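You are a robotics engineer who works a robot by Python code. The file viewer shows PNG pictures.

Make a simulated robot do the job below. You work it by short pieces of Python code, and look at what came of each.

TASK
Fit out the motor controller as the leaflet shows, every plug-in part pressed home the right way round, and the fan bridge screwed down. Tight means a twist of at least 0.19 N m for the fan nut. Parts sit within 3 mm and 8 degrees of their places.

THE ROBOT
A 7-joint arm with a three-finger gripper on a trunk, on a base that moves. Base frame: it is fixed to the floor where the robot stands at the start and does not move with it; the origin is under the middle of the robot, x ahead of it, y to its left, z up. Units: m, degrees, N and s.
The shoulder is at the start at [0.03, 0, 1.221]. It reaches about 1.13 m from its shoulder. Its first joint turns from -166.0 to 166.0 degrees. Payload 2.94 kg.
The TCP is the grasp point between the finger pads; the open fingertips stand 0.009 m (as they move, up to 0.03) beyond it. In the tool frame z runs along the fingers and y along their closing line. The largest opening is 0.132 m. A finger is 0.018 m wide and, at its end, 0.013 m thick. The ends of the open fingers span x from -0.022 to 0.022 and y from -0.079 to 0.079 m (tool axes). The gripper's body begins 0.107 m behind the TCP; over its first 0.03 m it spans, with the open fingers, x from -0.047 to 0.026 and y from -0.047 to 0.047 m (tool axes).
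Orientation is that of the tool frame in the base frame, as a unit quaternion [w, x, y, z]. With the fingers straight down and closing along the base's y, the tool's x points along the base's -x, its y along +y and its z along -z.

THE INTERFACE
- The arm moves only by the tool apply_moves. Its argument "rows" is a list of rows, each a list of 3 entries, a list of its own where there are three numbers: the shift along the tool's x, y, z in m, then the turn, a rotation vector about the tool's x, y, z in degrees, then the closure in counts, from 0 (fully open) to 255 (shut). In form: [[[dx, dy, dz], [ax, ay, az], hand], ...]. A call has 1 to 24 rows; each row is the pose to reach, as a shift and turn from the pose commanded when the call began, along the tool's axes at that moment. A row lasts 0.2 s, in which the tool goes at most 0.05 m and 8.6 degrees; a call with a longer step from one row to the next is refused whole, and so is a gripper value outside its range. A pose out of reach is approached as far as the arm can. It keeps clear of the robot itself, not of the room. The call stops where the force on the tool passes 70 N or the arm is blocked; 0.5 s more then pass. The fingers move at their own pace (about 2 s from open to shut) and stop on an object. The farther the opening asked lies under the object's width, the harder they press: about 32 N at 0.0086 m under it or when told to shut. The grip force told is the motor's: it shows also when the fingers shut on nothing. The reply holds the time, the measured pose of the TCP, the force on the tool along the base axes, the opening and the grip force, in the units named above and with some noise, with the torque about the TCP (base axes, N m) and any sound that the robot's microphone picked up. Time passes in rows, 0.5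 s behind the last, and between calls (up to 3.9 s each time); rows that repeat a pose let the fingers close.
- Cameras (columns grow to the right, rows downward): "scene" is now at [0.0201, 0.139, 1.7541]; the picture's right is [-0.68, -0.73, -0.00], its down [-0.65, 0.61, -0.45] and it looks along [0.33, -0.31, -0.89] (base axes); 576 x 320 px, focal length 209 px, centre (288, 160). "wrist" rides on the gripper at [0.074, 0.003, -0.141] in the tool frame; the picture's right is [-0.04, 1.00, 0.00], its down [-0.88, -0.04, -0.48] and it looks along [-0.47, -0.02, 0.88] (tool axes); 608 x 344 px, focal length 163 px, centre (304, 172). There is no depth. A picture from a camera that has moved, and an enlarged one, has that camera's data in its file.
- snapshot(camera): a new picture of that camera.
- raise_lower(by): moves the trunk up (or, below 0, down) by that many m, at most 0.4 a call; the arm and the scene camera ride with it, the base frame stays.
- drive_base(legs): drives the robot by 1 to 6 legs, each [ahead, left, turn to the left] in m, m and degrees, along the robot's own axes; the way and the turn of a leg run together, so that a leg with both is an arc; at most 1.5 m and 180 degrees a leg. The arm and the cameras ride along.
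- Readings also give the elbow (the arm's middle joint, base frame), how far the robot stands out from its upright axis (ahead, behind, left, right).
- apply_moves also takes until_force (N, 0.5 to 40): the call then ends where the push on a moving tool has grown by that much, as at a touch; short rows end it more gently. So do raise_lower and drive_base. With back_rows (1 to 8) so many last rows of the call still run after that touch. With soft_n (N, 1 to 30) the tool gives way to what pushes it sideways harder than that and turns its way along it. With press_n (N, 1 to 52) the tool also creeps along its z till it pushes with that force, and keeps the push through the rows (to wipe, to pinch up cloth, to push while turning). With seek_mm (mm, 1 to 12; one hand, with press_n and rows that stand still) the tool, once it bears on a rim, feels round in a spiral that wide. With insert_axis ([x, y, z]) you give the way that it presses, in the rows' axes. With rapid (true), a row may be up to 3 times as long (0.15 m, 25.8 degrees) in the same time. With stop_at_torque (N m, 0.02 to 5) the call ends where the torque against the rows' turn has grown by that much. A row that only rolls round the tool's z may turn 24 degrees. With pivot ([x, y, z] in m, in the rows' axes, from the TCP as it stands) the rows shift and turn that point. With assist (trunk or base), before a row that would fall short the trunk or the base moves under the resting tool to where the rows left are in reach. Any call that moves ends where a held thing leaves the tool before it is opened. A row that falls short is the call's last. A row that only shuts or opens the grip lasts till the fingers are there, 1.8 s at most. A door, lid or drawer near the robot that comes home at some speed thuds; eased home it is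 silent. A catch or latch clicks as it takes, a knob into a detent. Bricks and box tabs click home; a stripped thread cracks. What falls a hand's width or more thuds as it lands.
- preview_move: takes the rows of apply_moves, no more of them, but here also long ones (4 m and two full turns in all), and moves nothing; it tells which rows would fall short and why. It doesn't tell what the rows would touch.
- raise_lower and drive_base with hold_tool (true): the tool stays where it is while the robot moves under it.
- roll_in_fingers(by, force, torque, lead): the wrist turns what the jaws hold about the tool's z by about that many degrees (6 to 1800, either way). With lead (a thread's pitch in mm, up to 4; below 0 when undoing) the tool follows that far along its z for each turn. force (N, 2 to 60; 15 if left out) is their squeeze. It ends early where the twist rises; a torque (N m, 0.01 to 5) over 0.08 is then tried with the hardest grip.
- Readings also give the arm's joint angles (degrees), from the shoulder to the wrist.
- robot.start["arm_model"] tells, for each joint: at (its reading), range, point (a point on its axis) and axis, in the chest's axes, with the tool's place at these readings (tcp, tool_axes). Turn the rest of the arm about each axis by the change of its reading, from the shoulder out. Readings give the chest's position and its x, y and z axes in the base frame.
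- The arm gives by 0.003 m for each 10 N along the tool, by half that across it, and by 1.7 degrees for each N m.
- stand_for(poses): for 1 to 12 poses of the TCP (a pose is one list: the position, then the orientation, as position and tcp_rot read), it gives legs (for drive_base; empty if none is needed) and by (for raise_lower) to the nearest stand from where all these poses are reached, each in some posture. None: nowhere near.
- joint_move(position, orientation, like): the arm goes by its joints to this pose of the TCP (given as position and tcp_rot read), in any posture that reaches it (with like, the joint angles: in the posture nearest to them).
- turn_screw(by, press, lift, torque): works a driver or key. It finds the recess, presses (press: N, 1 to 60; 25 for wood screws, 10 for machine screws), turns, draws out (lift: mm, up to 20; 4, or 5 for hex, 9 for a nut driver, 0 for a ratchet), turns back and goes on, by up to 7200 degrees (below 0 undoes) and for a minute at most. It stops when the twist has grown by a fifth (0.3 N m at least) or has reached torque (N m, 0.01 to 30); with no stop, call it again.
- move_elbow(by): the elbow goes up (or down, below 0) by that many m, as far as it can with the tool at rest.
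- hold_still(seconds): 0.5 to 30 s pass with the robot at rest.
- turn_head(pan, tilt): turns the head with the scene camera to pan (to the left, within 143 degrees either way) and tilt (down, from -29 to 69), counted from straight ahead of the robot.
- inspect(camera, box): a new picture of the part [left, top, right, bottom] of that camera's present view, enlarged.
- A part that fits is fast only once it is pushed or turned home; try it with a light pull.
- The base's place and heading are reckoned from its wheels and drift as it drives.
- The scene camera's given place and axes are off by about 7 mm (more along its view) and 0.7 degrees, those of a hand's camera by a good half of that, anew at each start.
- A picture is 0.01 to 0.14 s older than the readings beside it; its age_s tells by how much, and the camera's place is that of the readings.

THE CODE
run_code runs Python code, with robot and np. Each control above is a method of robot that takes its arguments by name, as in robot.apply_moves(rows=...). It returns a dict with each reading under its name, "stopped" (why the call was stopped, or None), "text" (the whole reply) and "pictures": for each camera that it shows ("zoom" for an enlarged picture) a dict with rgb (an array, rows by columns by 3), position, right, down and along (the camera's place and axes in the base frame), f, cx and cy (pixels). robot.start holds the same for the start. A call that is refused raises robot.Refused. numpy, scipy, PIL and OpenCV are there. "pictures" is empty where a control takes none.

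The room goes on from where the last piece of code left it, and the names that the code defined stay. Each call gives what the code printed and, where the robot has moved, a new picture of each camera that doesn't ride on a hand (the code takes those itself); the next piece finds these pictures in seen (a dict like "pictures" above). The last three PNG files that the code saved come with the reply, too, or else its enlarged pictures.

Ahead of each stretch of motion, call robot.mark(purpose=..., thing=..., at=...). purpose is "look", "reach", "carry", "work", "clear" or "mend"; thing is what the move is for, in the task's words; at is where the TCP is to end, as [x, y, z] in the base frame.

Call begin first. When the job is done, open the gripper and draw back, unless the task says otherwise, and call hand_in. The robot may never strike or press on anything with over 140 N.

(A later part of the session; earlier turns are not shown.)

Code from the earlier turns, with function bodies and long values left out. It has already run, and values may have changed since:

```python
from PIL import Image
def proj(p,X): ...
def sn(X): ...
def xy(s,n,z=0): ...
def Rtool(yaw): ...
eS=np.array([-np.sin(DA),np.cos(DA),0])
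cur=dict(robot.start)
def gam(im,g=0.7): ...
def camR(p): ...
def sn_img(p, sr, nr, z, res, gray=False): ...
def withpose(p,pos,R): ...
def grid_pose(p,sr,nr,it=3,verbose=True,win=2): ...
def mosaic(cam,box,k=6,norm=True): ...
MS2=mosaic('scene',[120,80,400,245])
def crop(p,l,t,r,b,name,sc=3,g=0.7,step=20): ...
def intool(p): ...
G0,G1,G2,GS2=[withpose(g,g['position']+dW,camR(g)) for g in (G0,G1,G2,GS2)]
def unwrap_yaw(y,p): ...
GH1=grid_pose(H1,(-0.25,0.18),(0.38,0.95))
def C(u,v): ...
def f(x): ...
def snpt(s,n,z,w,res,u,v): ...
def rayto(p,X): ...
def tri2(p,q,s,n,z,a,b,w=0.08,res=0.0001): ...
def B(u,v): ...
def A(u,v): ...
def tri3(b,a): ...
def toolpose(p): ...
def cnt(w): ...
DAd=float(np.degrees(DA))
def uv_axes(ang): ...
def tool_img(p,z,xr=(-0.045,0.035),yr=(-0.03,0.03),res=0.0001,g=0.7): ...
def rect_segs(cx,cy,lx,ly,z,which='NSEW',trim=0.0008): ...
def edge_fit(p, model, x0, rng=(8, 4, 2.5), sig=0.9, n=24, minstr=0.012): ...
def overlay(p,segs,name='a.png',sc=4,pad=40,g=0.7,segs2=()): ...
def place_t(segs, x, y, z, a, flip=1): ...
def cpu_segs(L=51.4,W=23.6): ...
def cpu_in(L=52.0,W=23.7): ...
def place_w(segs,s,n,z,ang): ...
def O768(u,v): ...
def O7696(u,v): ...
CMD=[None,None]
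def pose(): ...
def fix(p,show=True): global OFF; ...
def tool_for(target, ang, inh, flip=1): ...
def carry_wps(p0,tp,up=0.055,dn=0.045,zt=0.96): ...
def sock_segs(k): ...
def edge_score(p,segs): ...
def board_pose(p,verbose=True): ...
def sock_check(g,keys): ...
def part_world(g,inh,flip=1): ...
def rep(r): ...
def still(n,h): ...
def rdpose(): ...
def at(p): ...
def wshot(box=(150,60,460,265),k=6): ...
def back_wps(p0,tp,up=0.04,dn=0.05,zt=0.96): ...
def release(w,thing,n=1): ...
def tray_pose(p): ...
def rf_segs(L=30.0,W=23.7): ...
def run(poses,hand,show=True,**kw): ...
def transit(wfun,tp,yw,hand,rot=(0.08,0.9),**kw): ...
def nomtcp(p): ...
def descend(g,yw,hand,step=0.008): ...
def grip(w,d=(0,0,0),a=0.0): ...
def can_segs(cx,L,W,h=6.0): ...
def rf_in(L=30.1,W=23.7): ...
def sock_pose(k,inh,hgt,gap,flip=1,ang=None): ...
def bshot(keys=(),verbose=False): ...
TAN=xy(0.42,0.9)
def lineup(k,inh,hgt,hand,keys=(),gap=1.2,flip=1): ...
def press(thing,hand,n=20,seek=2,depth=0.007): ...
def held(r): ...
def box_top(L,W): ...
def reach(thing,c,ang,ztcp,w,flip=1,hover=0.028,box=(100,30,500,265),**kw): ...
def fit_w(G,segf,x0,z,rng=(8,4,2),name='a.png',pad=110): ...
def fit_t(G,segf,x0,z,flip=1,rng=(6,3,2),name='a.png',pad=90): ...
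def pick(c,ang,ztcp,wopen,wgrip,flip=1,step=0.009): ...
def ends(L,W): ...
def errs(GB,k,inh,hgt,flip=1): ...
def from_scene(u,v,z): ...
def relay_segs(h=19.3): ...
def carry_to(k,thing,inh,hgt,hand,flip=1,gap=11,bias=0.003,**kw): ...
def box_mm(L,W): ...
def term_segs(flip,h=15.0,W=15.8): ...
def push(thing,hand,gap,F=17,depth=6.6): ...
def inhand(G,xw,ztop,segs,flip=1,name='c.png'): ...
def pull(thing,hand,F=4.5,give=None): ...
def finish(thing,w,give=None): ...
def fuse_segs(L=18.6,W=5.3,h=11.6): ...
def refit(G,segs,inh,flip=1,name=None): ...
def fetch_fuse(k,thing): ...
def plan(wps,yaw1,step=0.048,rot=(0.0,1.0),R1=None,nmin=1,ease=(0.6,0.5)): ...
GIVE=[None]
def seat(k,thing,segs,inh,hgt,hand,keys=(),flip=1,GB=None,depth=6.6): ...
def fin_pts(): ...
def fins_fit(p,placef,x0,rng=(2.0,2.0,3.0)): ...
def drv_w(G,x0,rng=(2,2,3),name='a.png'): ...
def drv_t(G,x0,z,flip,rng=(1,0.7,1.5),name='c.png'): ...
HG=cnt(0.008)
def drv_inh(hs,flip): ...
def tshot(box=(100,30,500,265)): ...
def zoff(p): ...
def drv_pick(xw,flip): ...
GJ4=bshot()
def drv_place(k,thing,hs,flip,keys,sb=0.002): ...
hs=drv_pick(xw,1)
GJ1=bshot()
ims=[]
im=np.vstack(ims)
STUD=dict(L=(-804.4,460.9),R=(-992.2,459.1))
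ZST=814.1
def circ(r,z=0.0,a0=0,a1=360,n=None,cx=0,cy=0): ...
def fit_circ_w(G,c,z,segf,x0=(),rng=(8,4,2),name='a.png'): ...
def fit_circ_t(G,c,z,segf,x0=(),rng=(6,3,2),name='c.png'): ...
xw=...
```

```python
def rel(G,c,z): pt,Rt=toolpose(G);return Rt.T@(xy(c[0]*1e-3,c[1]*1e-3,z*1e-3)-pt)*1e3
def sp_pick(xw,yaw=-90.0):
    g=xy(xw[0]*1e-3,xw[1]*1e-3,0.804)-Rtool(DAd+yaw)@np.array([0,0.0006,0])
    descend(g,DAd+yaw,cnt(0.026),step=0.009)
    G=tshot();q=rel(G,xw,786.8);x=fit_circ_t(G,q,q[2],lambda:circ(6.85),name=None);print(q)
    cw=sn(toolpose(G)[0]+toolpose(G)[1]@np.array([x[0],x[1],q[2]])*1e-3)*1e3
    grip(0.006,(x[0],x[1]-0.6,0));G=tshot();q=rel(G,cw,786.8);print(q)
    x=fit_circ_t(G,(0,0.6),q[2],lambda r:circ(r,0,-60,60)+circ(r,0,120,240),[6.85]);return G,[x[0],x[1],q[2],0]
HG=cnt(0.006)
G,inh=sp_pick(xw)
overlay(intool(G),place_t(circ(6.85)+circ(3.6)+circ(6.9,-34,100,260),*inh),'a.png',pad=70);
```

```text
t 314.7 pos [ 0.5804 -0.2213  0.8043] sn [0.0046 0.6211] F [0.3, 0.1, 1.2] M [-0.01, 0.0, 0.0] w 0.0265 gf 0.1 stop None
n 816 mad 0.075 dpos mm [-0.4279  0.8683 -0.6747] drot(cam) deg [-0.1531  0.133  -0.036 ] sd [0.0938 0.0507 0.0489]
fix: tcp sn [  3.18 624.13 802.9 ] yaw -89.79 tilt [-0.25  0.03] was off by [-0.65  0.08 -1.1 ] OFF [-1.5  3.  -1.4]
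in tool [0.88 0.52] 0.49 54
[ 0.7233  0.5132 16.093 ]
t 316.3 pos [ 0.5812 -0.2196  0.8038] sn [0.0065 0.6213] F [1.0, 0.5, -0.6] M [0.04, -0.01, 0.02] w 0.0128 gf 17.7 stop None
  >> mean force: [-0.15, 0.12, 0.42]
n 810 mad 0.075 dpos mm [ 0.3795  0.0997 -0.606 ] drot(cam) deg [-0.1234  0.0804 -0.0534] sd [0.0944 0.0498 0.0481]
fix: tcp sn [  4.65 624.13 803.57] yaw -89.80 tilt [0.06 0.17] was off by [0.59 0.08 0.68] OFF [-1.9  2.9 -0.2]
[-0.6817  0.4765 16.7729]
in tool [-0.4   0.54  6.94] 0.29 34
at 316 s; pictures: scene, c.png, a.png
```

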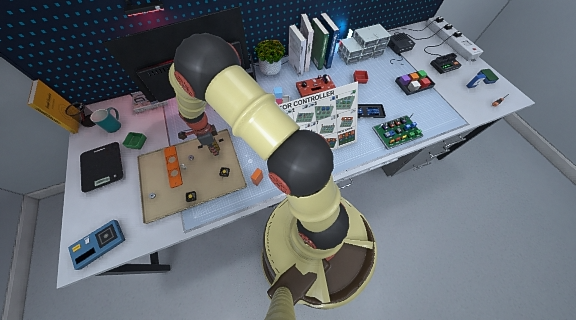

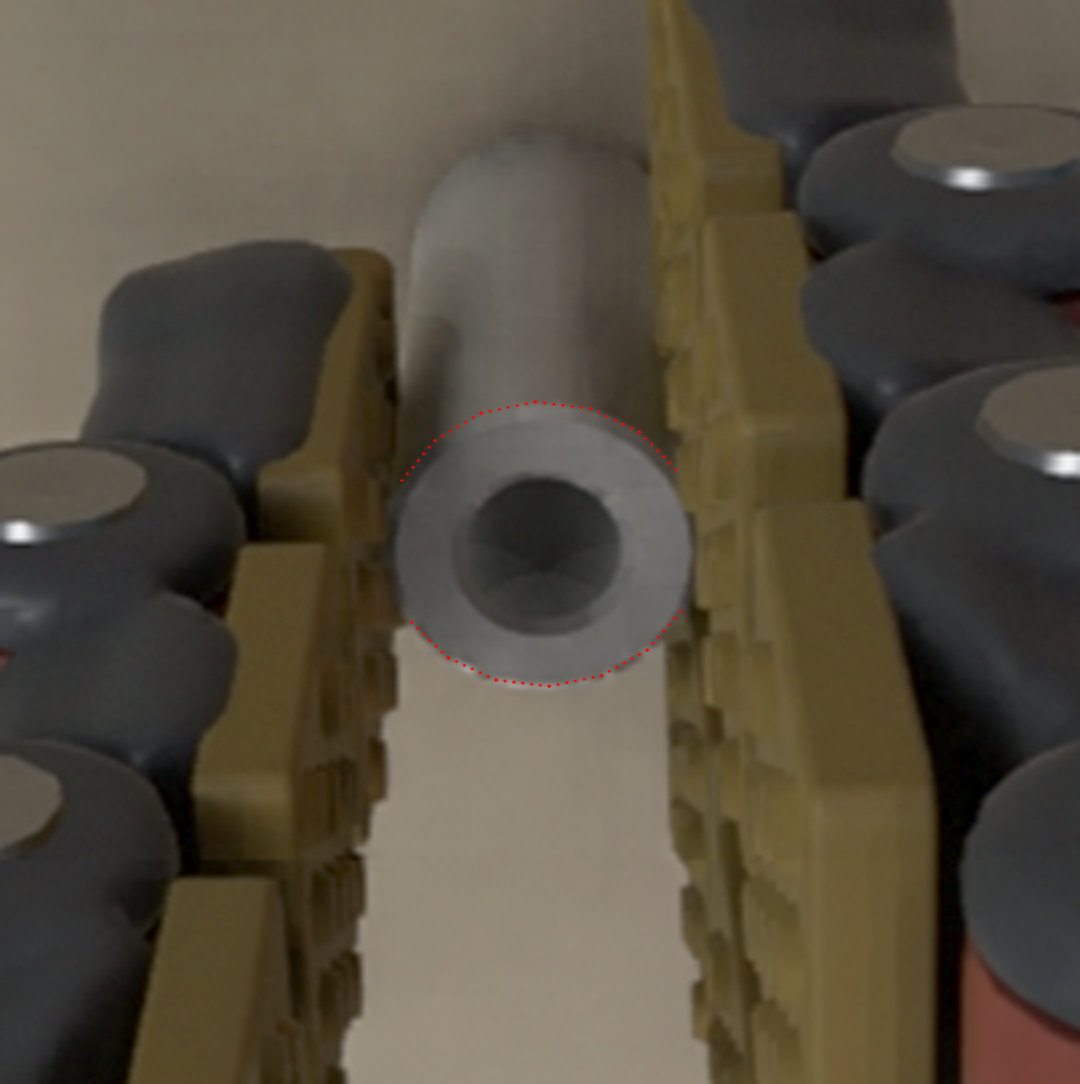

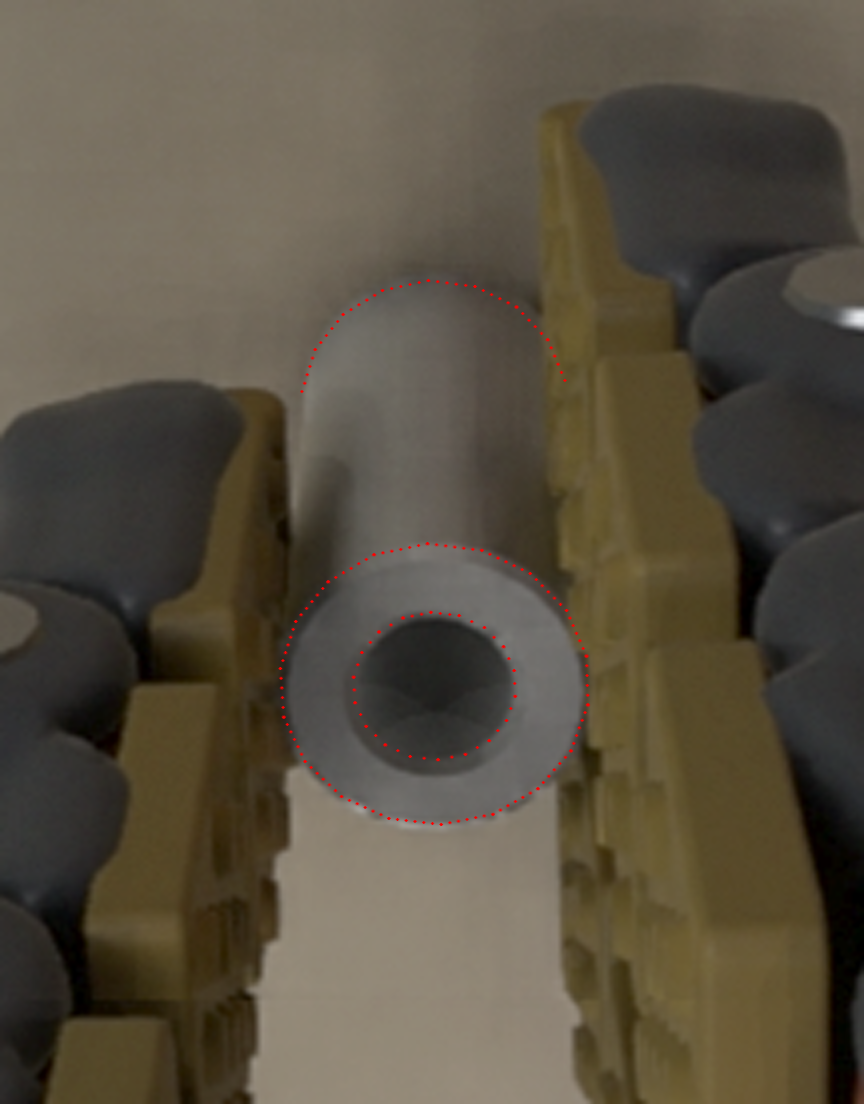

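```python
def stud_pose(k,inh,z,yaw=-90.5):
    R=Rtool(DAd+yaw);return xy(STUD[k][0]*1e-3,STUD[k][1]*1e-3,z*1e-3)-R@(np.array(inh[:3])*1e-3),DAd+yaw
def stud_err(GB,k,inh):
    c,_=part_world(GB,inh);e=np.array([c[0]-STUD[k][0],c[1]-STUD[k][1],c[2]-ZST]);print('err s,n,gap',np.round(e,2));return e
def stud_lineup(k,inh,hand,gap=1.5,yaw=-90.5):
    tp,yw=stud_pose(k,inh,ZST+gap,yaw);d=tp-pose()[0];comp=TAN*0.0006 if d@TAN>0.0003 else 0*TAN
    descend(tp+comp,yw,hand,step=0.005);GB=bshot();return GB,stud_err(GB,k,inh)
def stud_carry(k,thing,inh,hand,yaw=-90.5,gap=11,**kw):
    tp,yw=stud_pose(k,inh,ZST+gap,yaw);robot.mark(purpose='carry',thing=thing,at=at(stud_pose(k,inh,761.2,yaw)[0]))
    transit(carry_wps,tp+eS*0.002,yw,hand,**kw);return bshot()
inb=[-0.35,0.55,inh[2]+34,0]
GB=stud_carry('R','spacer',inb,HG,dn=0.03)
GB,e=stud_lineup('R',inb,HG)
overlay(intool(GB),place_t(circ(6.85)+circ(3.6)+circ(6.9,-34,100,260),*inh),'a.png',pad=130);
```

```text
t 320.2 pos [ 0.2389 -0.6091  0.9614] sn [-0.4807  0.4438] F [0.3, 0.1, -0.5] M [-0.03, 0.01, 0.0] w 0.0128 gf 17.7 stop None
t 324.0 pos [ 0.0709 -1.0901  0.878 ] sn [-0.9899  0.462 ] F [0.6, 0.1, -1.0] M [0.0, -0.01, -0.01] w 0.0128 gf 17.9 stop None
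fix: tcp sn [-990.53  459.74  878.9 ] yaw -90.23 tilt [-0.27  0.01] was off by [-0.69  1.18  3.03] OFF [-0.6 -2.3  0.9]
t 324.9 pos [ 0.0699 -1.0896  0.8671] sn [-0.9898  0.4609] F [0.9, 0.1, 0.2] M [0.02, -0.03, 0.0] w 0.0128 gf 17.7 stop None
fix: tcp sn [-991.11  459.23  867.37] yaw -90.75 tilt [-0.17 -0.09] was off by [0.73 0.68 0.99] OFF [-1.3 -1.7  0.3]
err s,n,gap [0.58 0.6  2.5 ]
at 325 s; pictures: scene, a.png
```

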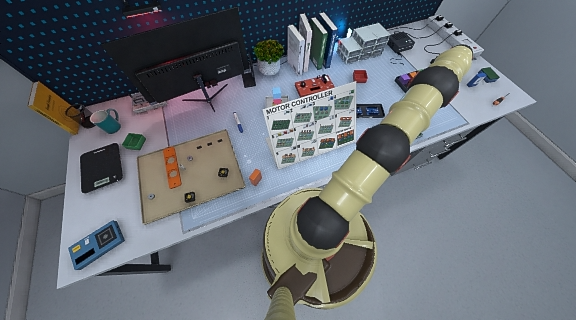

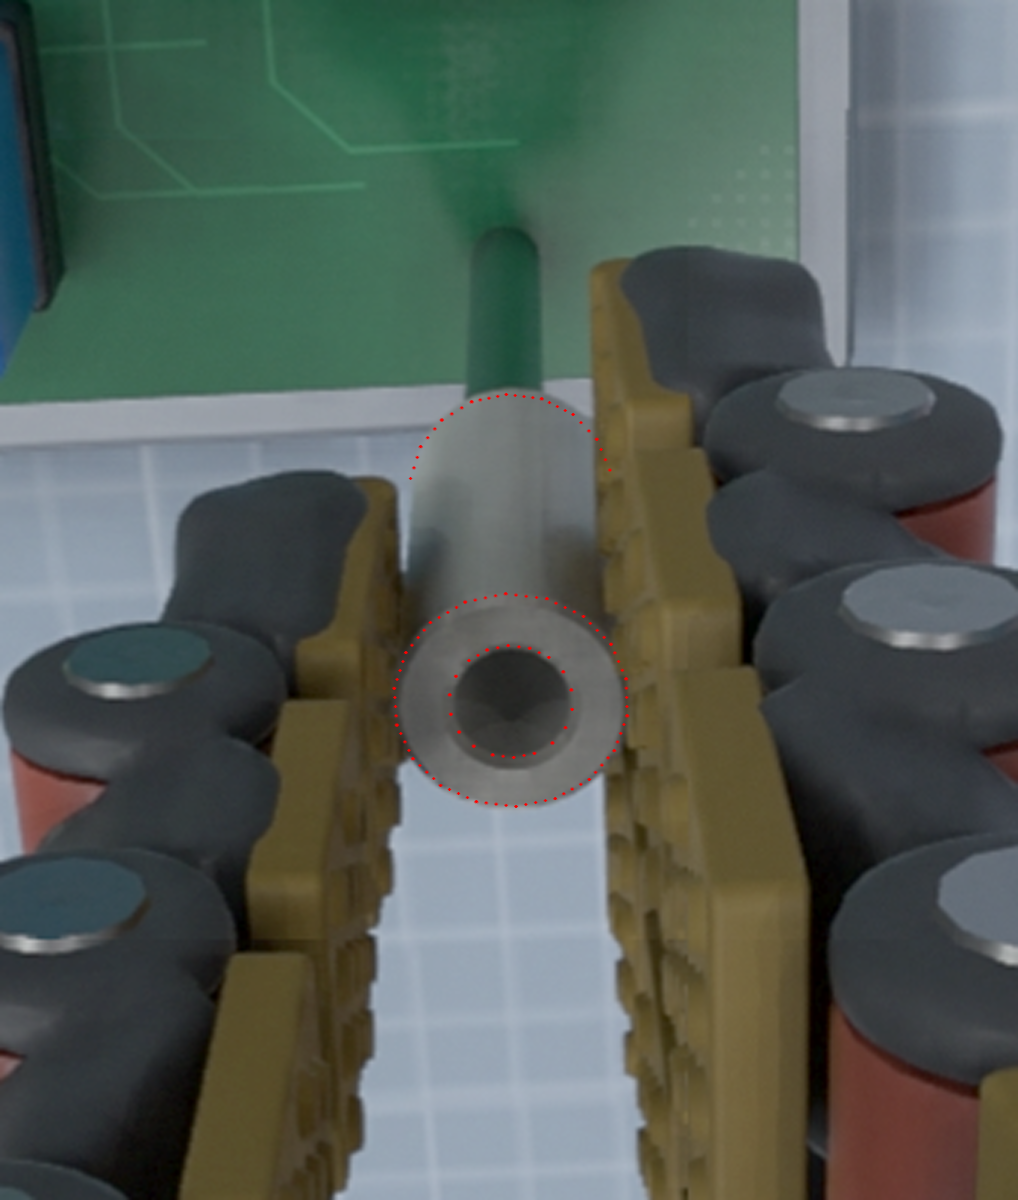

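```python
def slide_down(k,thing,inh,hand,zend,F=7,yaw=-90.5,over=2.0,first=(0.002,0.005,0.008)):
    p0,R=pose();tp,yw=stud_pose(k,inh,zend-over,yaw);R1=Rtool(yw);Ltot=p0[2]-tp[2]
    ds=list(first);
    while ds[-1]<Ltot-0.009: ds.append(ds[-1]+0.005)
    m=max(1,int(np.ceil((Ltot-ds[-1])/0.0025)));ds+=list(ds[-1]+(Ltot-ds[-1])*np.arange(1,m+1)/m)
    robot.mark(purpose='carry',thing=thing,at=at(tp+[0,0,over*1e-3]))
    return run([(np.array([tp[0],tp[1],p0[2]-d]),R1) for d in ds],hand,until_force=F)
r=slide_down('R','spacer',inb,HG,761.2)
GB=bshot();stud_err(GB,'R',inb);print('foot z',part_world(GB,inb)[0][2])
overlay(intool(GB),place_t(circ(6.85)+circ(3.6)+circ(6.9,-34,100,260),*inh),'a.png',pad=130);
```

```text
t 327.9 pos [ 0.068  -1.09    0.8133] sn [-0.9908  0.4593] F [-0.5, -0.7, 5.2] M [0.07, 0.02, 0.03] w 0.0128 gf 17.9 stop None
fix: tcp sn [-991.65  458.52  813.21] yaw -90.22 tilt [0.23 0.06] was off by [ 0.19 -0.03  3.24] OFF [-0.8 -0.8 -0.1]
err s,n,gap [  0.4    0.03 -51.66]
foot z 762.44
at 328 s; pictures: scene, a.png
```

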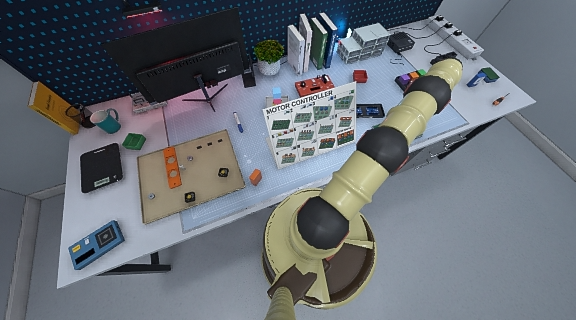

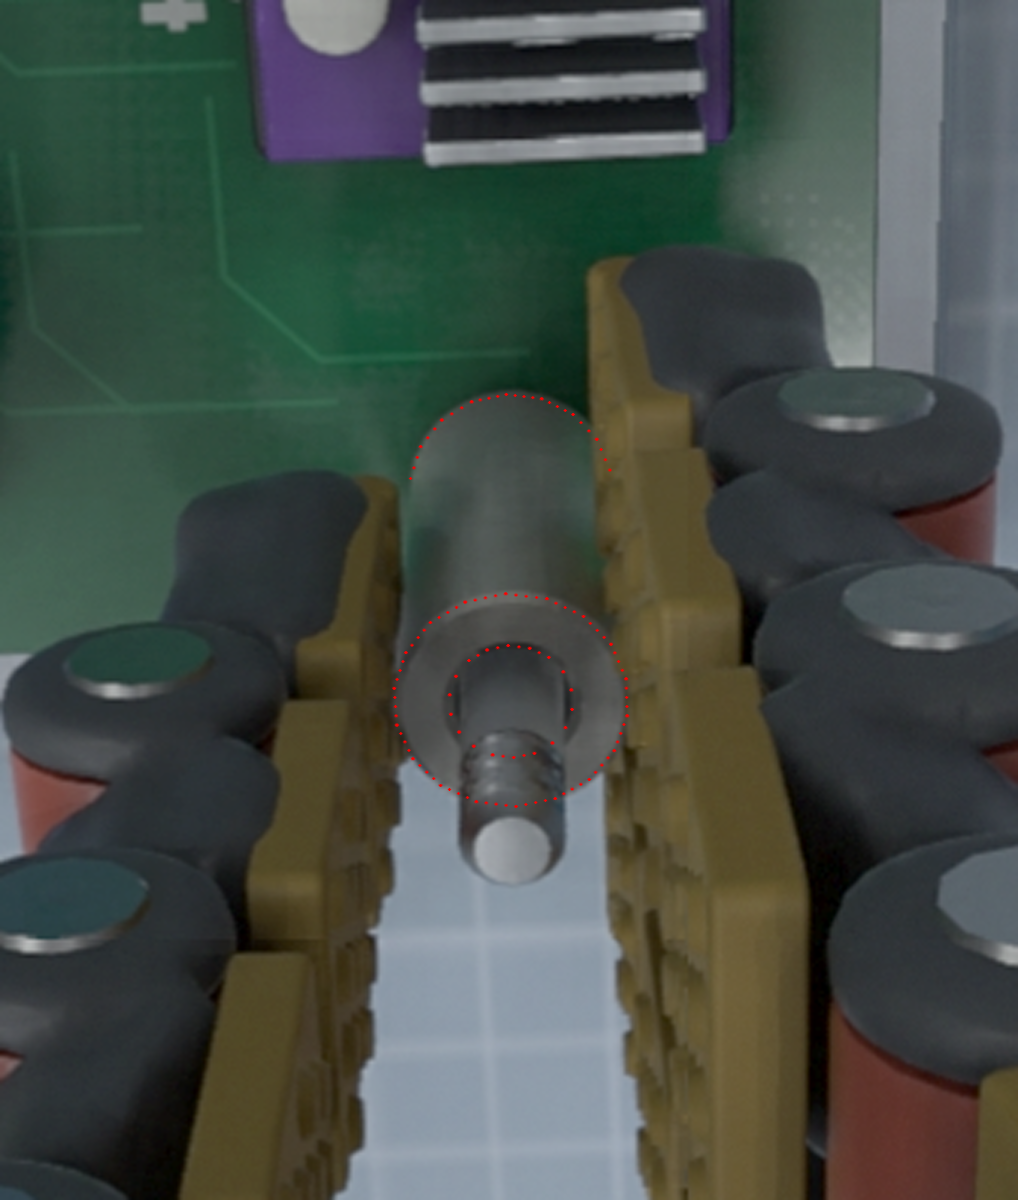

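```python
CMD[0]=CMD[0]-[0,0,0.003]
release(0.022,'spacer')
G=reach('spacer',(160.7,607.6),0,804.0,0.026,hover=0.027,up=0.06)
xw=fit_circ_w(G,(160.7,607.6),786.8,lambda:circ(6.85),name='b.png');GSP=G
if np.hypot(xw[0]-160.7,xw[1]-607.6)<2.5:
    G,inh=sp_pick(xw)
    overlay(intool(G),place_t(circ(6.85)+circ(3.6)+circ(6.9,-34,100,260),*inh),'a.png',pad=70);
```

```text
t 329.6 pos [ 0.0683 -1.09    0.813 ] sn [-0.9907  0.4596] F [-0.7, 0.9, 0.1] M [0.0, -0.04, 0.0] w 0.0219 gf 0.1 stop None
  >> mean force: [0.22, -0.46, 0.17]
t 333.6 pos [ 0.28   -0.5378  0.9584] sn [-0.3994  0.4562] F [0.0, -0.1, -0.2] M [0.0, -0.01, 0.02] w 0.026 gf 0.0 stop None
t 337.8 pos [ 0.6177 -0.069   0.8288] sn [0.1601 0.6006] F [-0.5, 0.3, -0.1] M [0.01, -0.05, 0.05] w 0.026 gf 0.2 stop None
n 488 mad 0.099 dpos mm [-0.3981  0.383   0.1772] drot(cam) deg [-0.0088  0.1058  0.0354] sd [0.192  0.0914 0.0942]
fix: tcp sn [158.59 604.92 828.37] yaw -89.78 tilt [-0.43  0.11] was off by [-0.11 -1.68 -4.63] OFF [-1.5  4.4 -0.4]
fit [160.35 607.17] 0.49 54
t 338.7 pos [ 0.6214 -0.0681  0.8055] sn [0.1623 0.6037] F [1.3, -0.1, -0.1] M [0.02, -0.01, 0.01] w 0.026 gf 0.0 stop None
n 358 mad 0.096 dpos mm [-0.5096  0.3623 -0.2966] drot(cam) deg [ 0.0064  0.1341 -0.0277] sd [0.2269 0.1066 0.107 ]
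fix: tcp sn [160.28 606.86 804.65] yaw -90.06 tilt [ 0.23 -0.02] was off by [-0.07  0.29  0.65] OFF [-2.   3.2 -0.9]
in tool [-0.07  0.31] 0.5 50
[-0.003   0.3138 17.8491]
t 340.2 pos [ 0.6199 -0.0676  0.8036] sn [0.1622 0.6021] F [0.3, -0.4, 2.2] M [-0.01, 0.06, 0.01] w 0.0127 gf 18.5 stop None
  >> mean force: [-0.54, -0.29, 1.51]
n 408 mad 0.100 dpos mm [-0.7142  0.7133  0.1716] drot(cam) deg [-0.0634  0.2259 -0.1646] sd [0.222  0.1044 0.1019]
fix: tcp sn [160.31 606.05 804.7 ] yaw -90.05 tilt [ 0.06 -0.07] was off by [ 0.1  -0.52  0.05] OFF [-1.9  3.9  1.1]
[-0.0469  1.1399 17.8955]
in tool [0.05 0.58 6.9 ] 0.28 36
at 340 s; pictures: scene, b.png, c.png, a.png
```

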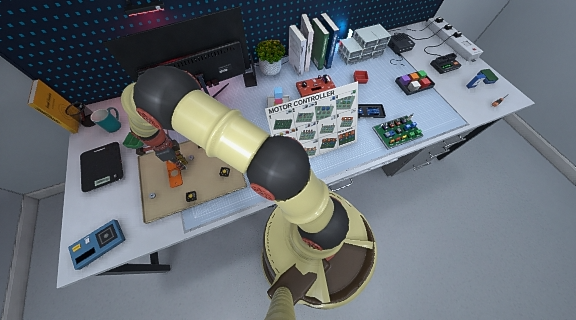

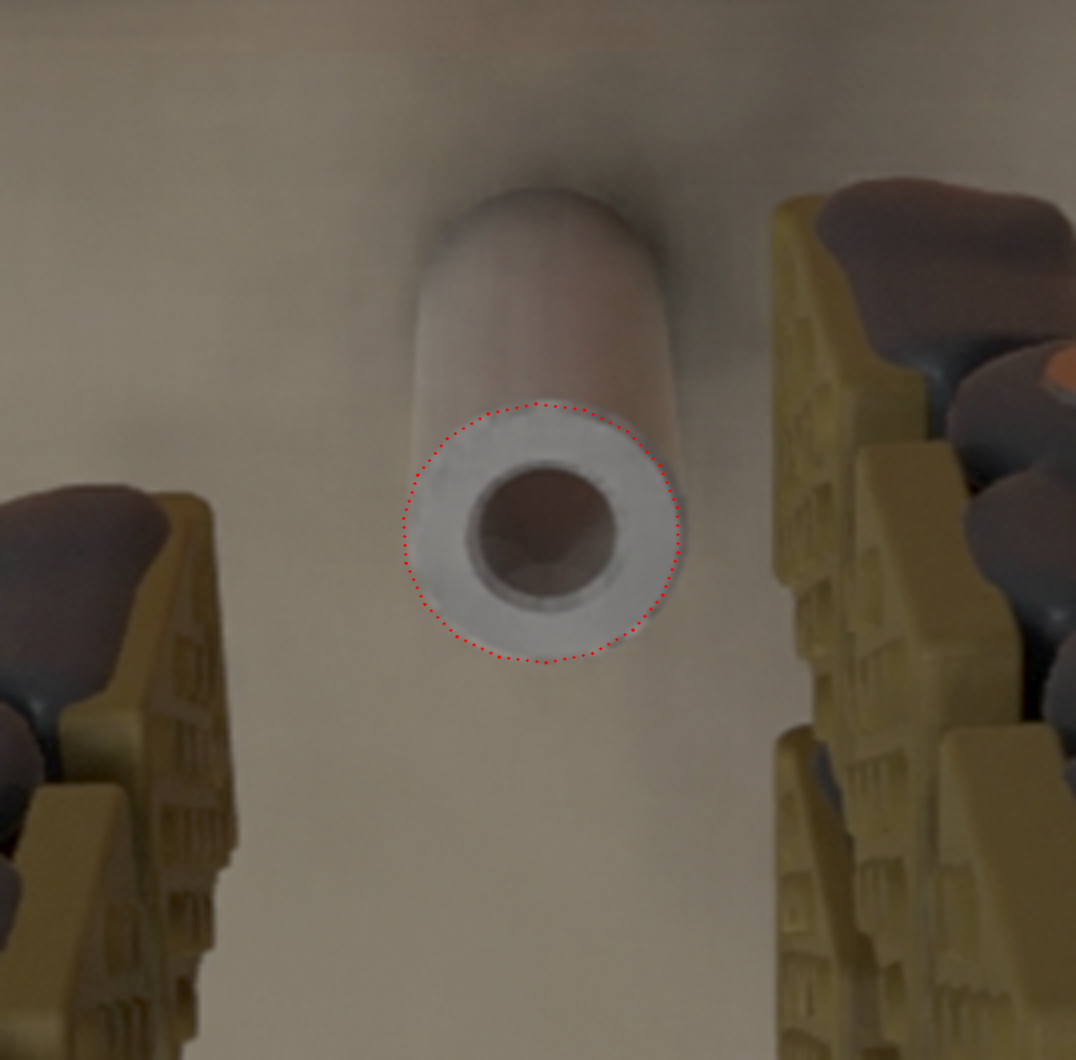

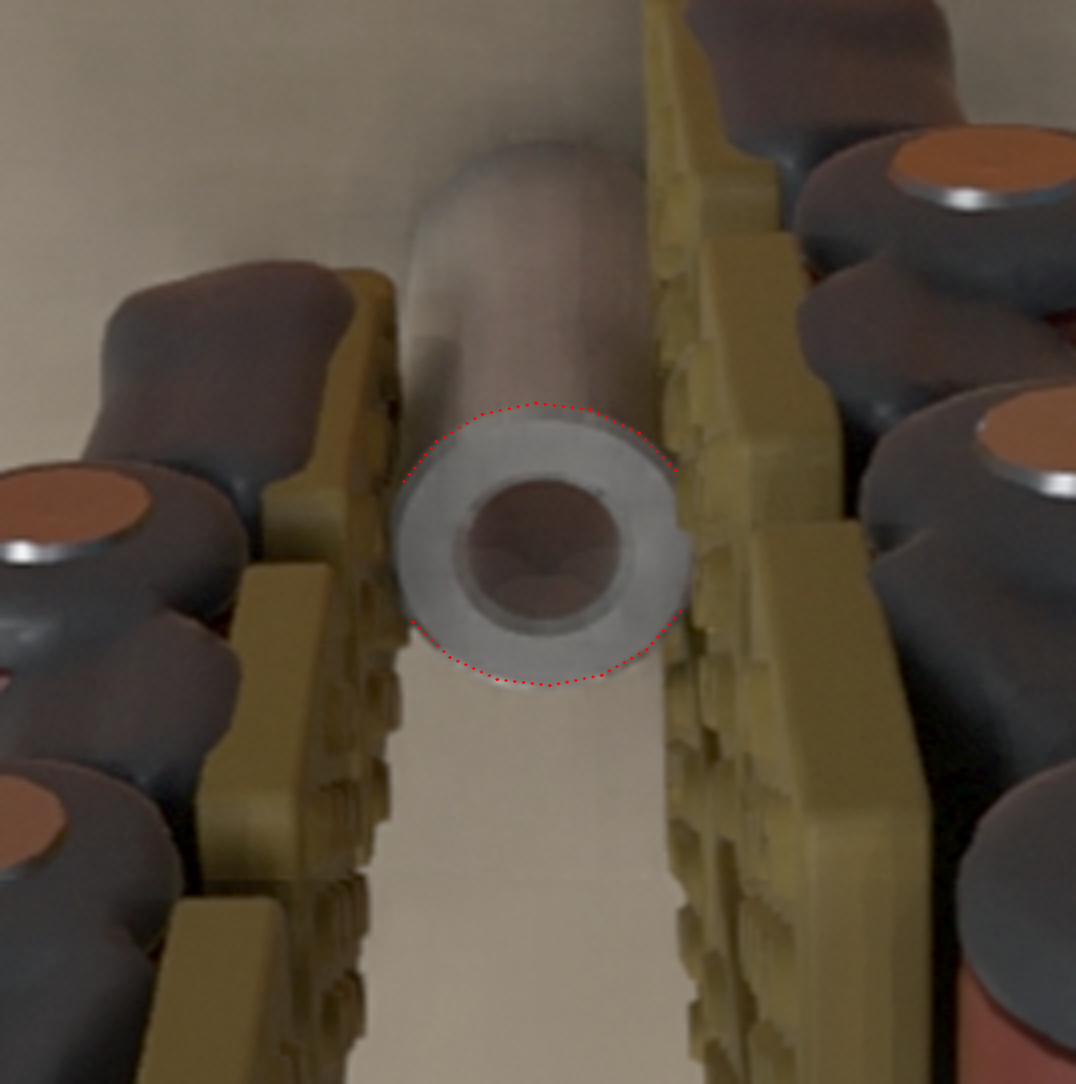

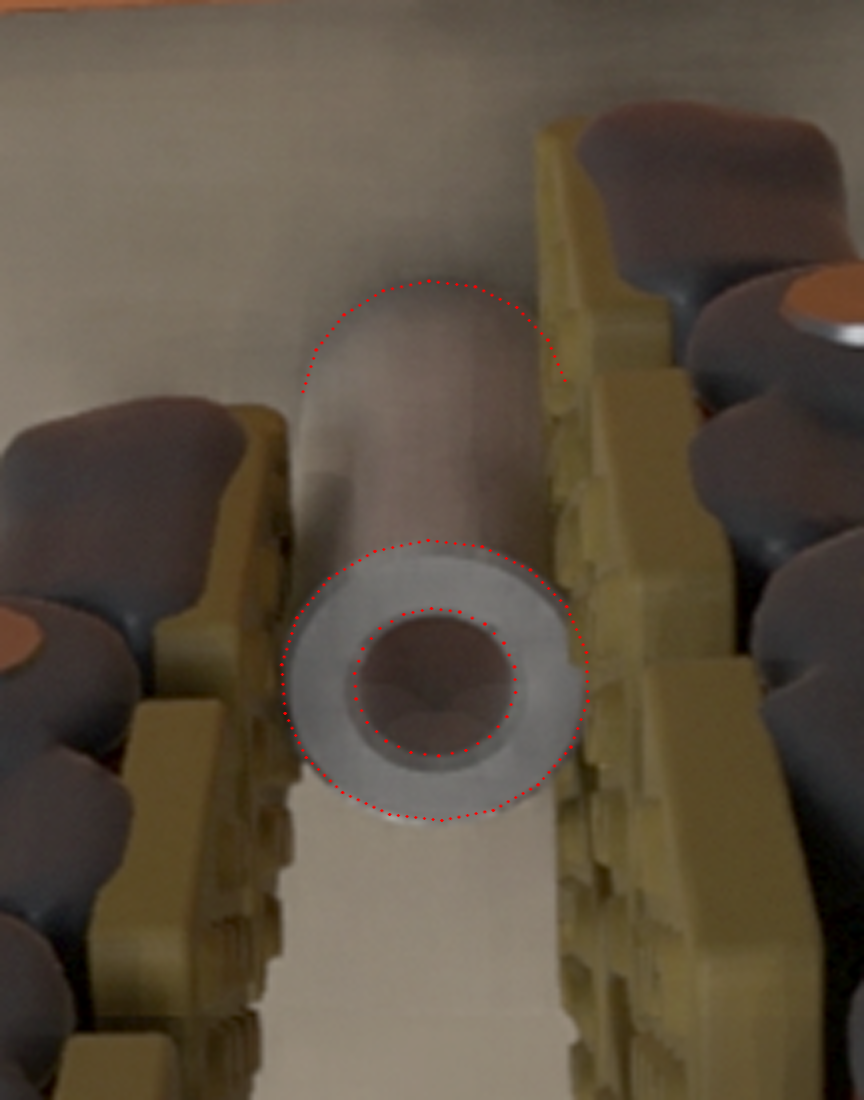

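```python
inb=[-0.3,0.55,inh[2]+35,0]
GB=stud_carry('L','spacer',inb,HG,dn=0.03)
GB,e=stud_lineup('L',inb,HG)
if np.hypot(e[0],e[1])<1.3:
    r=slide_down('L','spacer',inb,HG,761.3,over=1.5)
    zc=pose()[0][2];GB=bshot();stud_err(GB,'L',inb);print('foot z',part_world(GB,inb)[0][2]);gv=pose()[0][2]-zc
overlay(intool(GB),place_t(circ(6.85)+circ(3.6)+circ(6.9,-35,100,260),*inh),'a.png',pad=130)
ST=mosaic('scene',[130,120,255,230]);GST=grid_pose(withpose(ST,GS2['position']+ST['position']-MS2['position'],camR(GS2)@camR(MS2).T@camR(ST)),(-0.2,0.15),(0.38,0.85))
im=np.hstack([gam(sn_img(g,(0.165,0.255),(0.52,0.76),0.7597,0.0002)) for g in (GSP,GH1,GS2,GST)]);Image.fromarray(im).save('b.png')
```

```text
t 343.8 pos [ 0.3153 -0.4459  0.9613] sn [-0.3009  0.4557] F [0.5, -0.4, 0.5] M [0.01, 0.01, -0.03] w 0.0122 gf 18.7 stop None
t 347.4 pos [ 0.1404 -0.9137  0.8808] sn [-0.8003  0.4627] F [-0.5, -0.3, -0.3] M [0.01, -0.04, -0.02] w 0.0122 gf 18.4 stop None
fix: tcp sn [-801.32  461.87  880.39] yaw -90.12 tilt [-0.15  0.05] was off by [0.78 1.52 2.39] OFF [-1.  -0.8 -0.4]
t 348.6 pos [ 0.1386 -0.9153  0.8686] sn [-0.8024  0.4616] F [0.5, -0.2, 0.0] M [0.01, 0.03, 0.02] w 0.0122 gf 18.3 stop None
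fix: tcp sn [-803.87  460.07  868.21] yaw -90.62 tilt [-0.11 -0.02] was off by [ 0.22 -0.29 -0.29] OFF [-1.4 -1.6 -0.4]
err s,n,gap [ 0.12 -0.3   1.21]
t 351.9 pos [ 0.1377 -0.917   0.8146] sn [-0.8043  0.4614] F [-0.2, 1.3, 2.9] M [0.1, 0.05, -0.01] w 0.0122 gf 18.4 stop None
fix: tcp sn [-804.52  460.63  814.65] yaw -90.60 tilt [-0.05 -0.06] was off by [-0.43  0.28  1.96] OFF [-0.2 -0.8  0.1]
err s,n,gap [ -0.48   0.22 -52.34]
foot z 761.76
n 876 mad 0.076 dpos mm [ 0.0522 -0.1987  0.0676] drot(cam) deg [-0.0081 -0.0027 -0.0002] sd [0.2391 0.3755 0.4499]
at 352 s; pictures: scene, a.png, b.png
```

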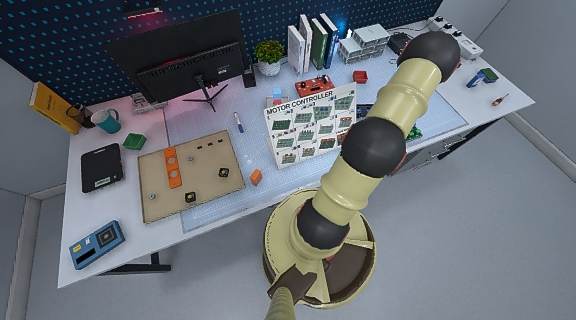

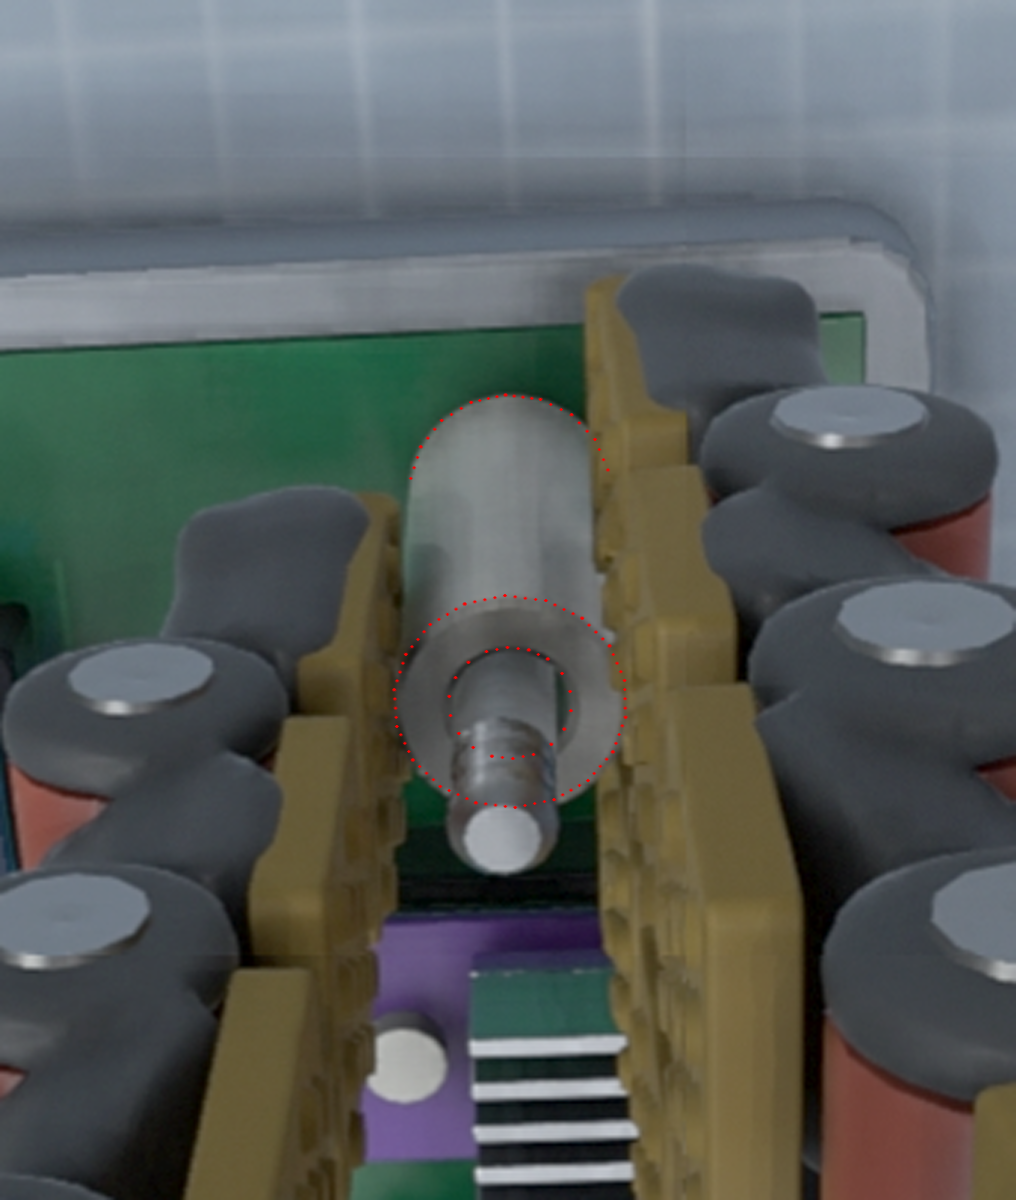

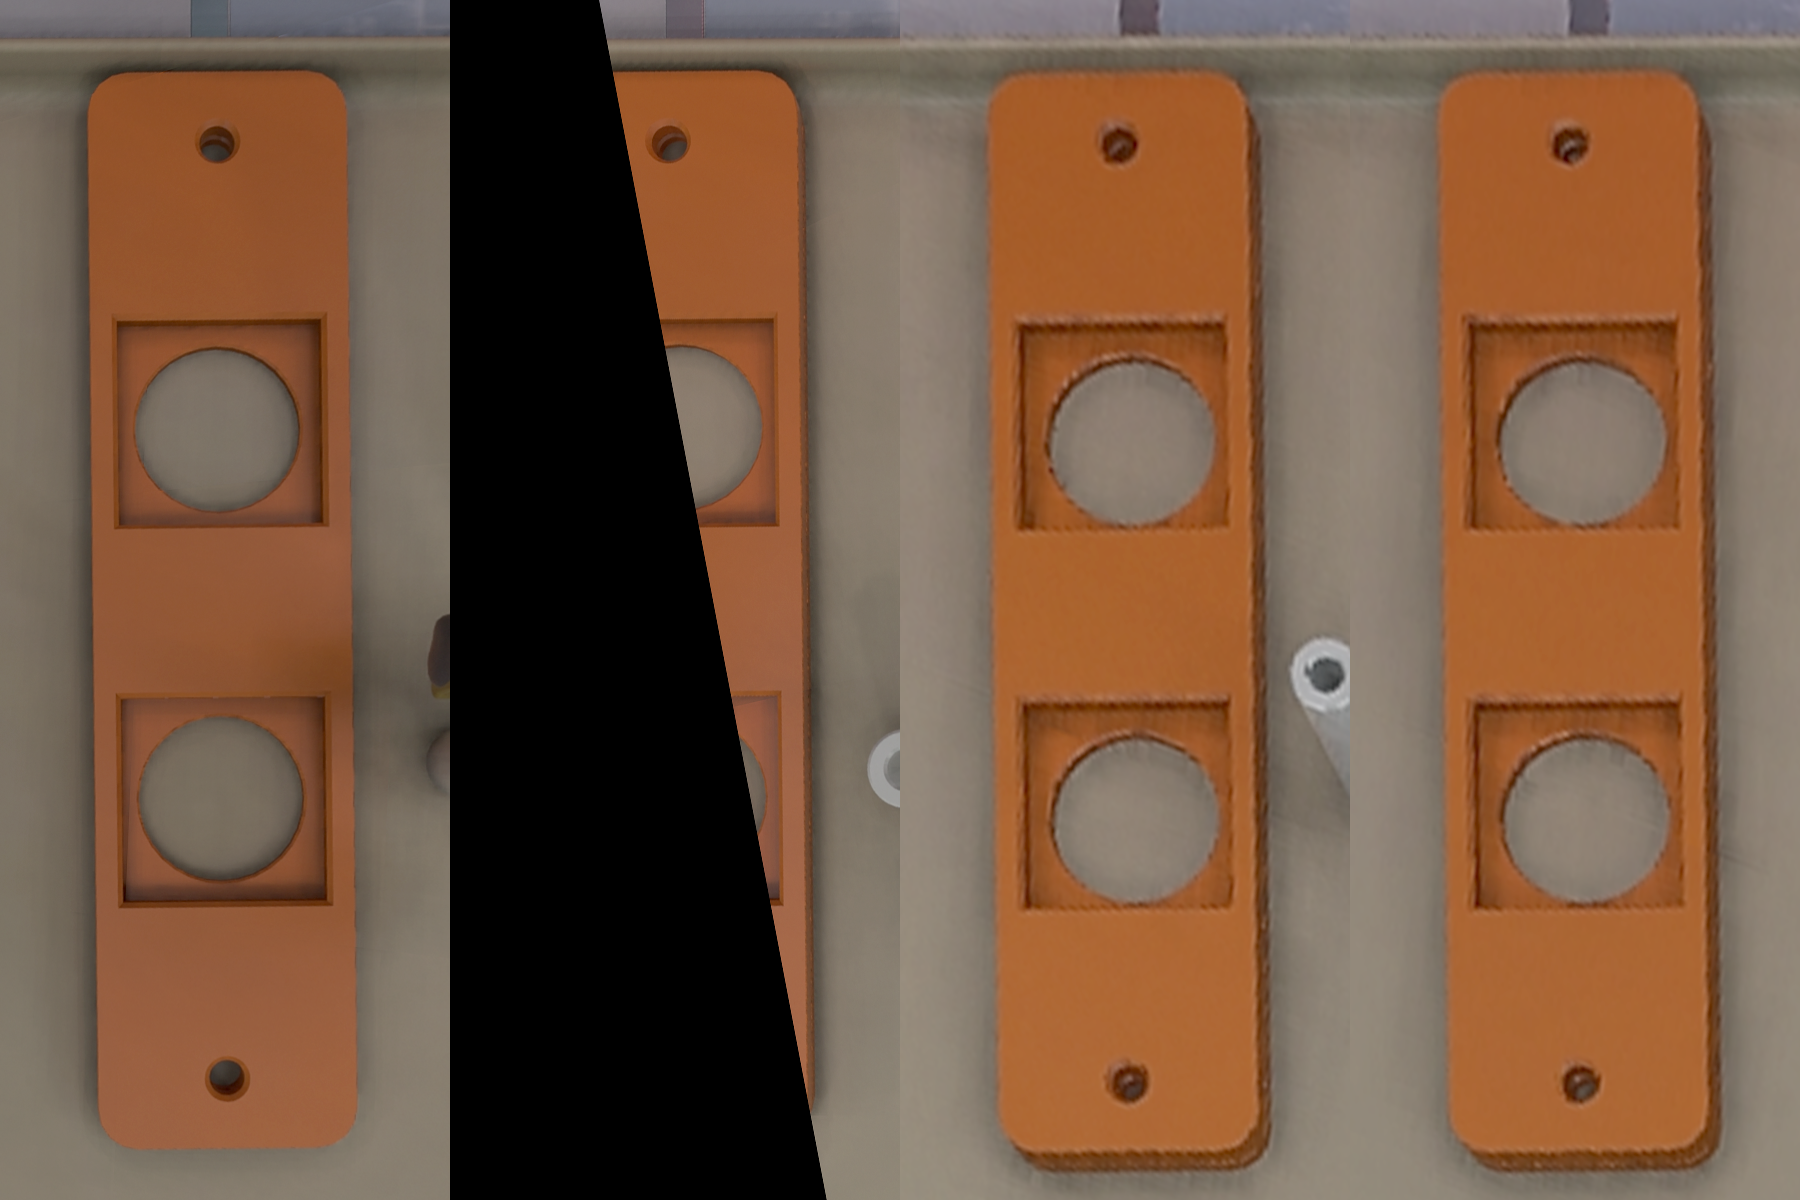

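```python
CMD[0]=CMD[0]-[0,0,gv]
release(0.022,'spacer')
BR=np.array([210.5,637.95,90.6]);ZB=758.7
G=reach('fan bridge',BR[:2],BR[2],784.0,0.064,hover=0.022,up=0.06,box=(100,5,500,265))
def br_segs(): return circ(4.5,cx=-94)+circ(4.5,cx=94)+rect_segs(0,0,0.180,0.052,0,'NS')
def br_fit_segs():
    return circ(4.45,cx=-94)+[np.array([[u0,v,0],[u1,v,0]]) for v in(-0.0259,0.0259) for u0,u1 in((-0.098,-0.06),(-0.06,-0.025))]+circ(4.45,cx=94)+[np.array([[0.1079,-0.015,0],[0.1079,0.015,0]]),np.array([[-0.1079,-0.015,0],[-0.1079,0.015,0]])]
xw=fit_w(G,br_fit_segs,list(BR),ZB,rng=(10,5,2.5),pad=60)
T=intool(G);hw=cur['gripper_width']/2
pts=[[0.009,-hw,0.029],[-0.009,-hw,0.029],[0.022,hw,0.029],[0.004,hw,0.029],[-0.004,hw,0.029],[-0.022,hw,0.029]]
print(proj(T,pts))
a=crop(G,960,560,1110,760,None,5);b=crop(G,1310,500,1460,700,None,5);Image.fromarray(np.hstack([a,b])).save('b.png')
```

```text
t 353.2 pos [ 0.138  -0.916   0.8126] sn [-0.8033  0.4613] F [-0.8, 0.3, -0.4] M [-0.04, 0.0, -0.01] w 0.0214 gf 0.1 stop None
  >> mean force: [-0.46, 1.04, 1.58]
t 357.2 pos [ 0.3302 -0.4283  0.9595] sn [-0.2791  0.4632] F [0.3, 0.0, 0.5] M [0.01, 0.0, -0.05] w 0.0637 gf 0.0 stop None
t 361.2 pos [ 0.6651 -0.0333  0.806 ] sn [0.2106 0.6318] F [0.8, -0.6, -0.7] M [0.01, 0.02, 0.01] w 0.0637 gf 0.1 stop None
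n 286 mad 0.078 dpos mm [-0.8287  0.0798  1.2198] drot(cam) deg [0.0492 0.2036 0.0373] sd [0.46   0.2036 0.4435]
fix: tcp sn [209.13 635.24 806.73] yaw 0.63 tilt [-0.03  0.  ] was off by [ 0.63 -1.71 -1.27] OFF [-1.4  3.5  0.7]
fit [210.31 637.04  90.46] 0.68 176
[[1050.3621  882.5231]
 [1062.4372  969.6869]
 [1398.7401  798.544 ]
 [1395.0261  893.3304]
 [1393.4847  932.6684]
 [1390.2361 1015.5757]]
at 361 s; pictures: scene, a.png, b.png
```

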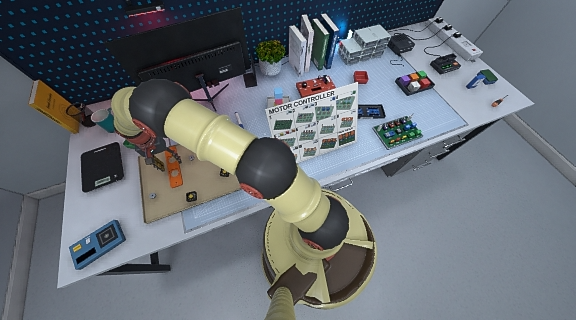

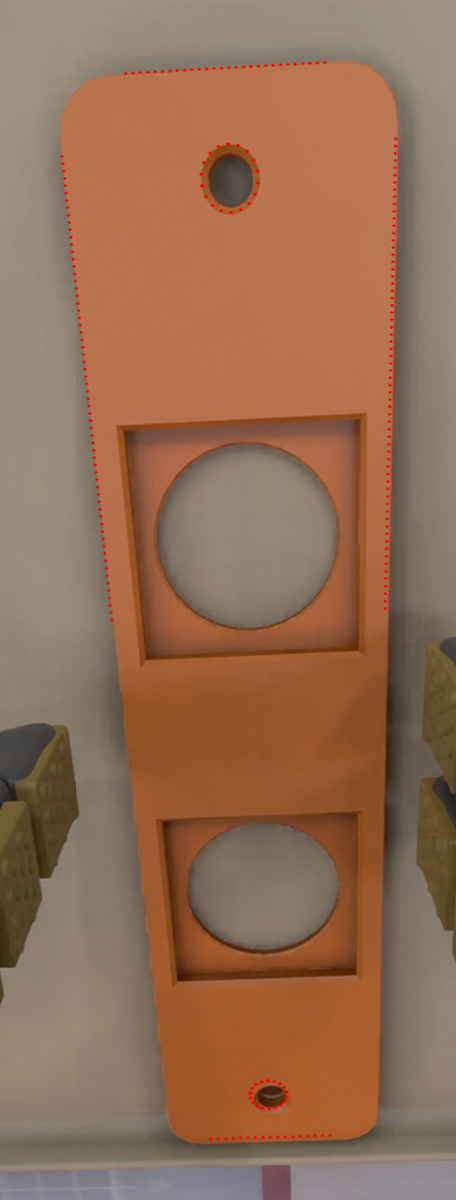

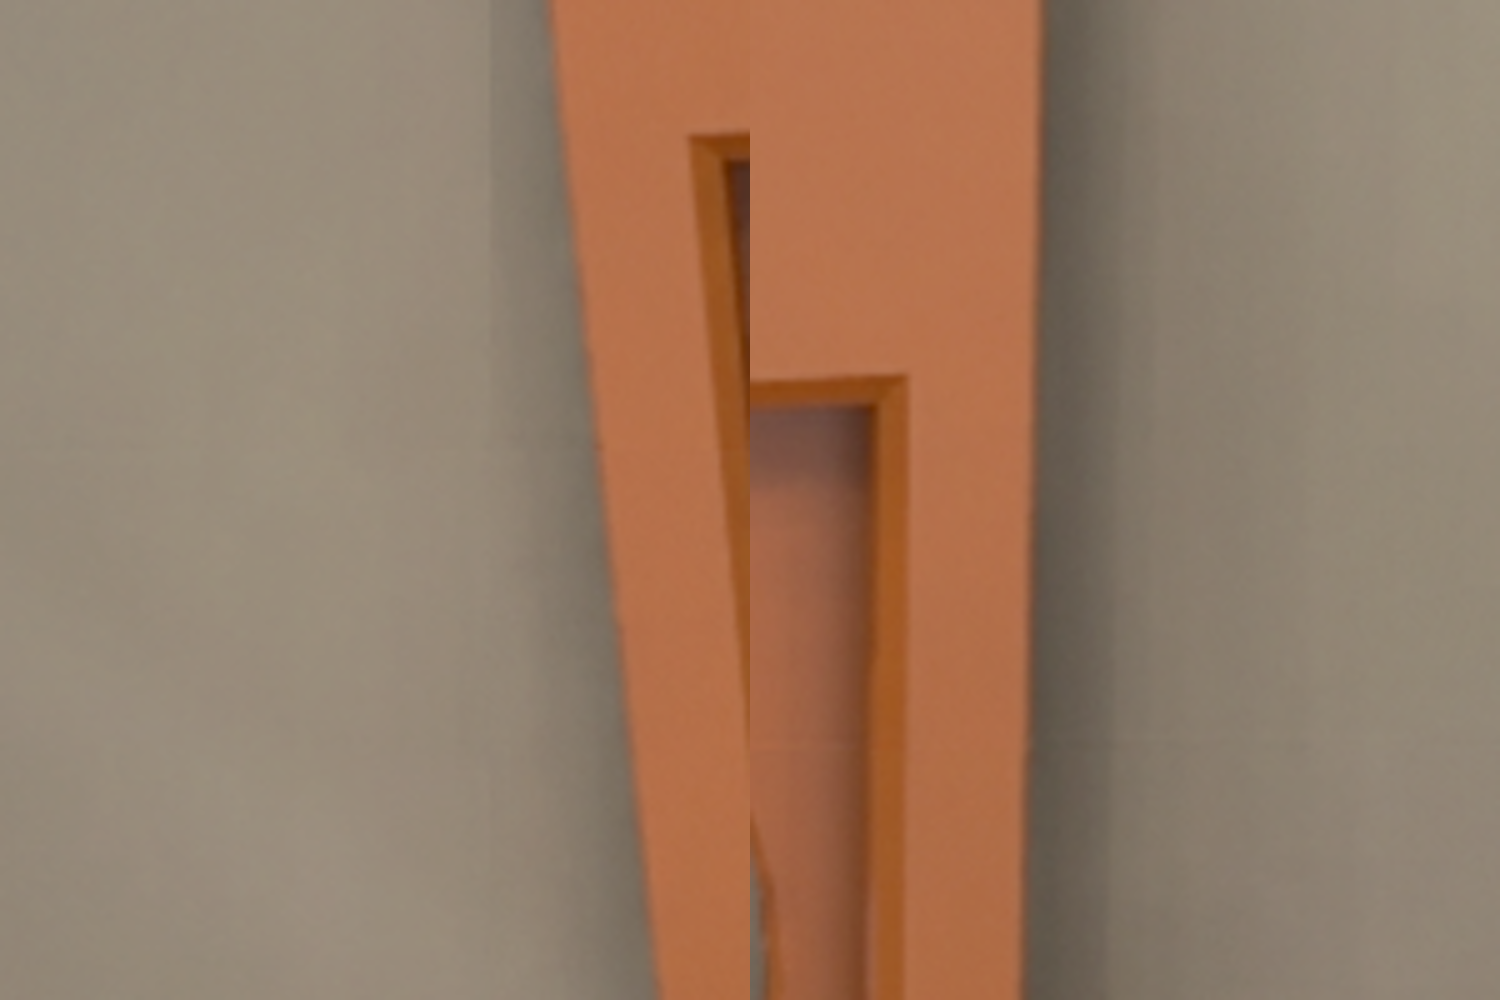

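```python
import inspect as _i
print(xw,ZB,sn(pose()[0])*1e3,sn(toolpose(G)[0])*1e3)
Image.fromarray(gam(G['rgb'],0.7)).resize((1400,910)).save('a.png')
overlay(G,place_w(br_fit_segs(),xw[0],xw[1],ZB,xw[2]),'b.png',pad=60)
```

```text
[210.3052 637.0399  90.4559] 758.7 [209.1281 635.2433 806.7323] [209.1281 635.2433 806.7323]
at 361 s; pictures: a.png, b.png
```

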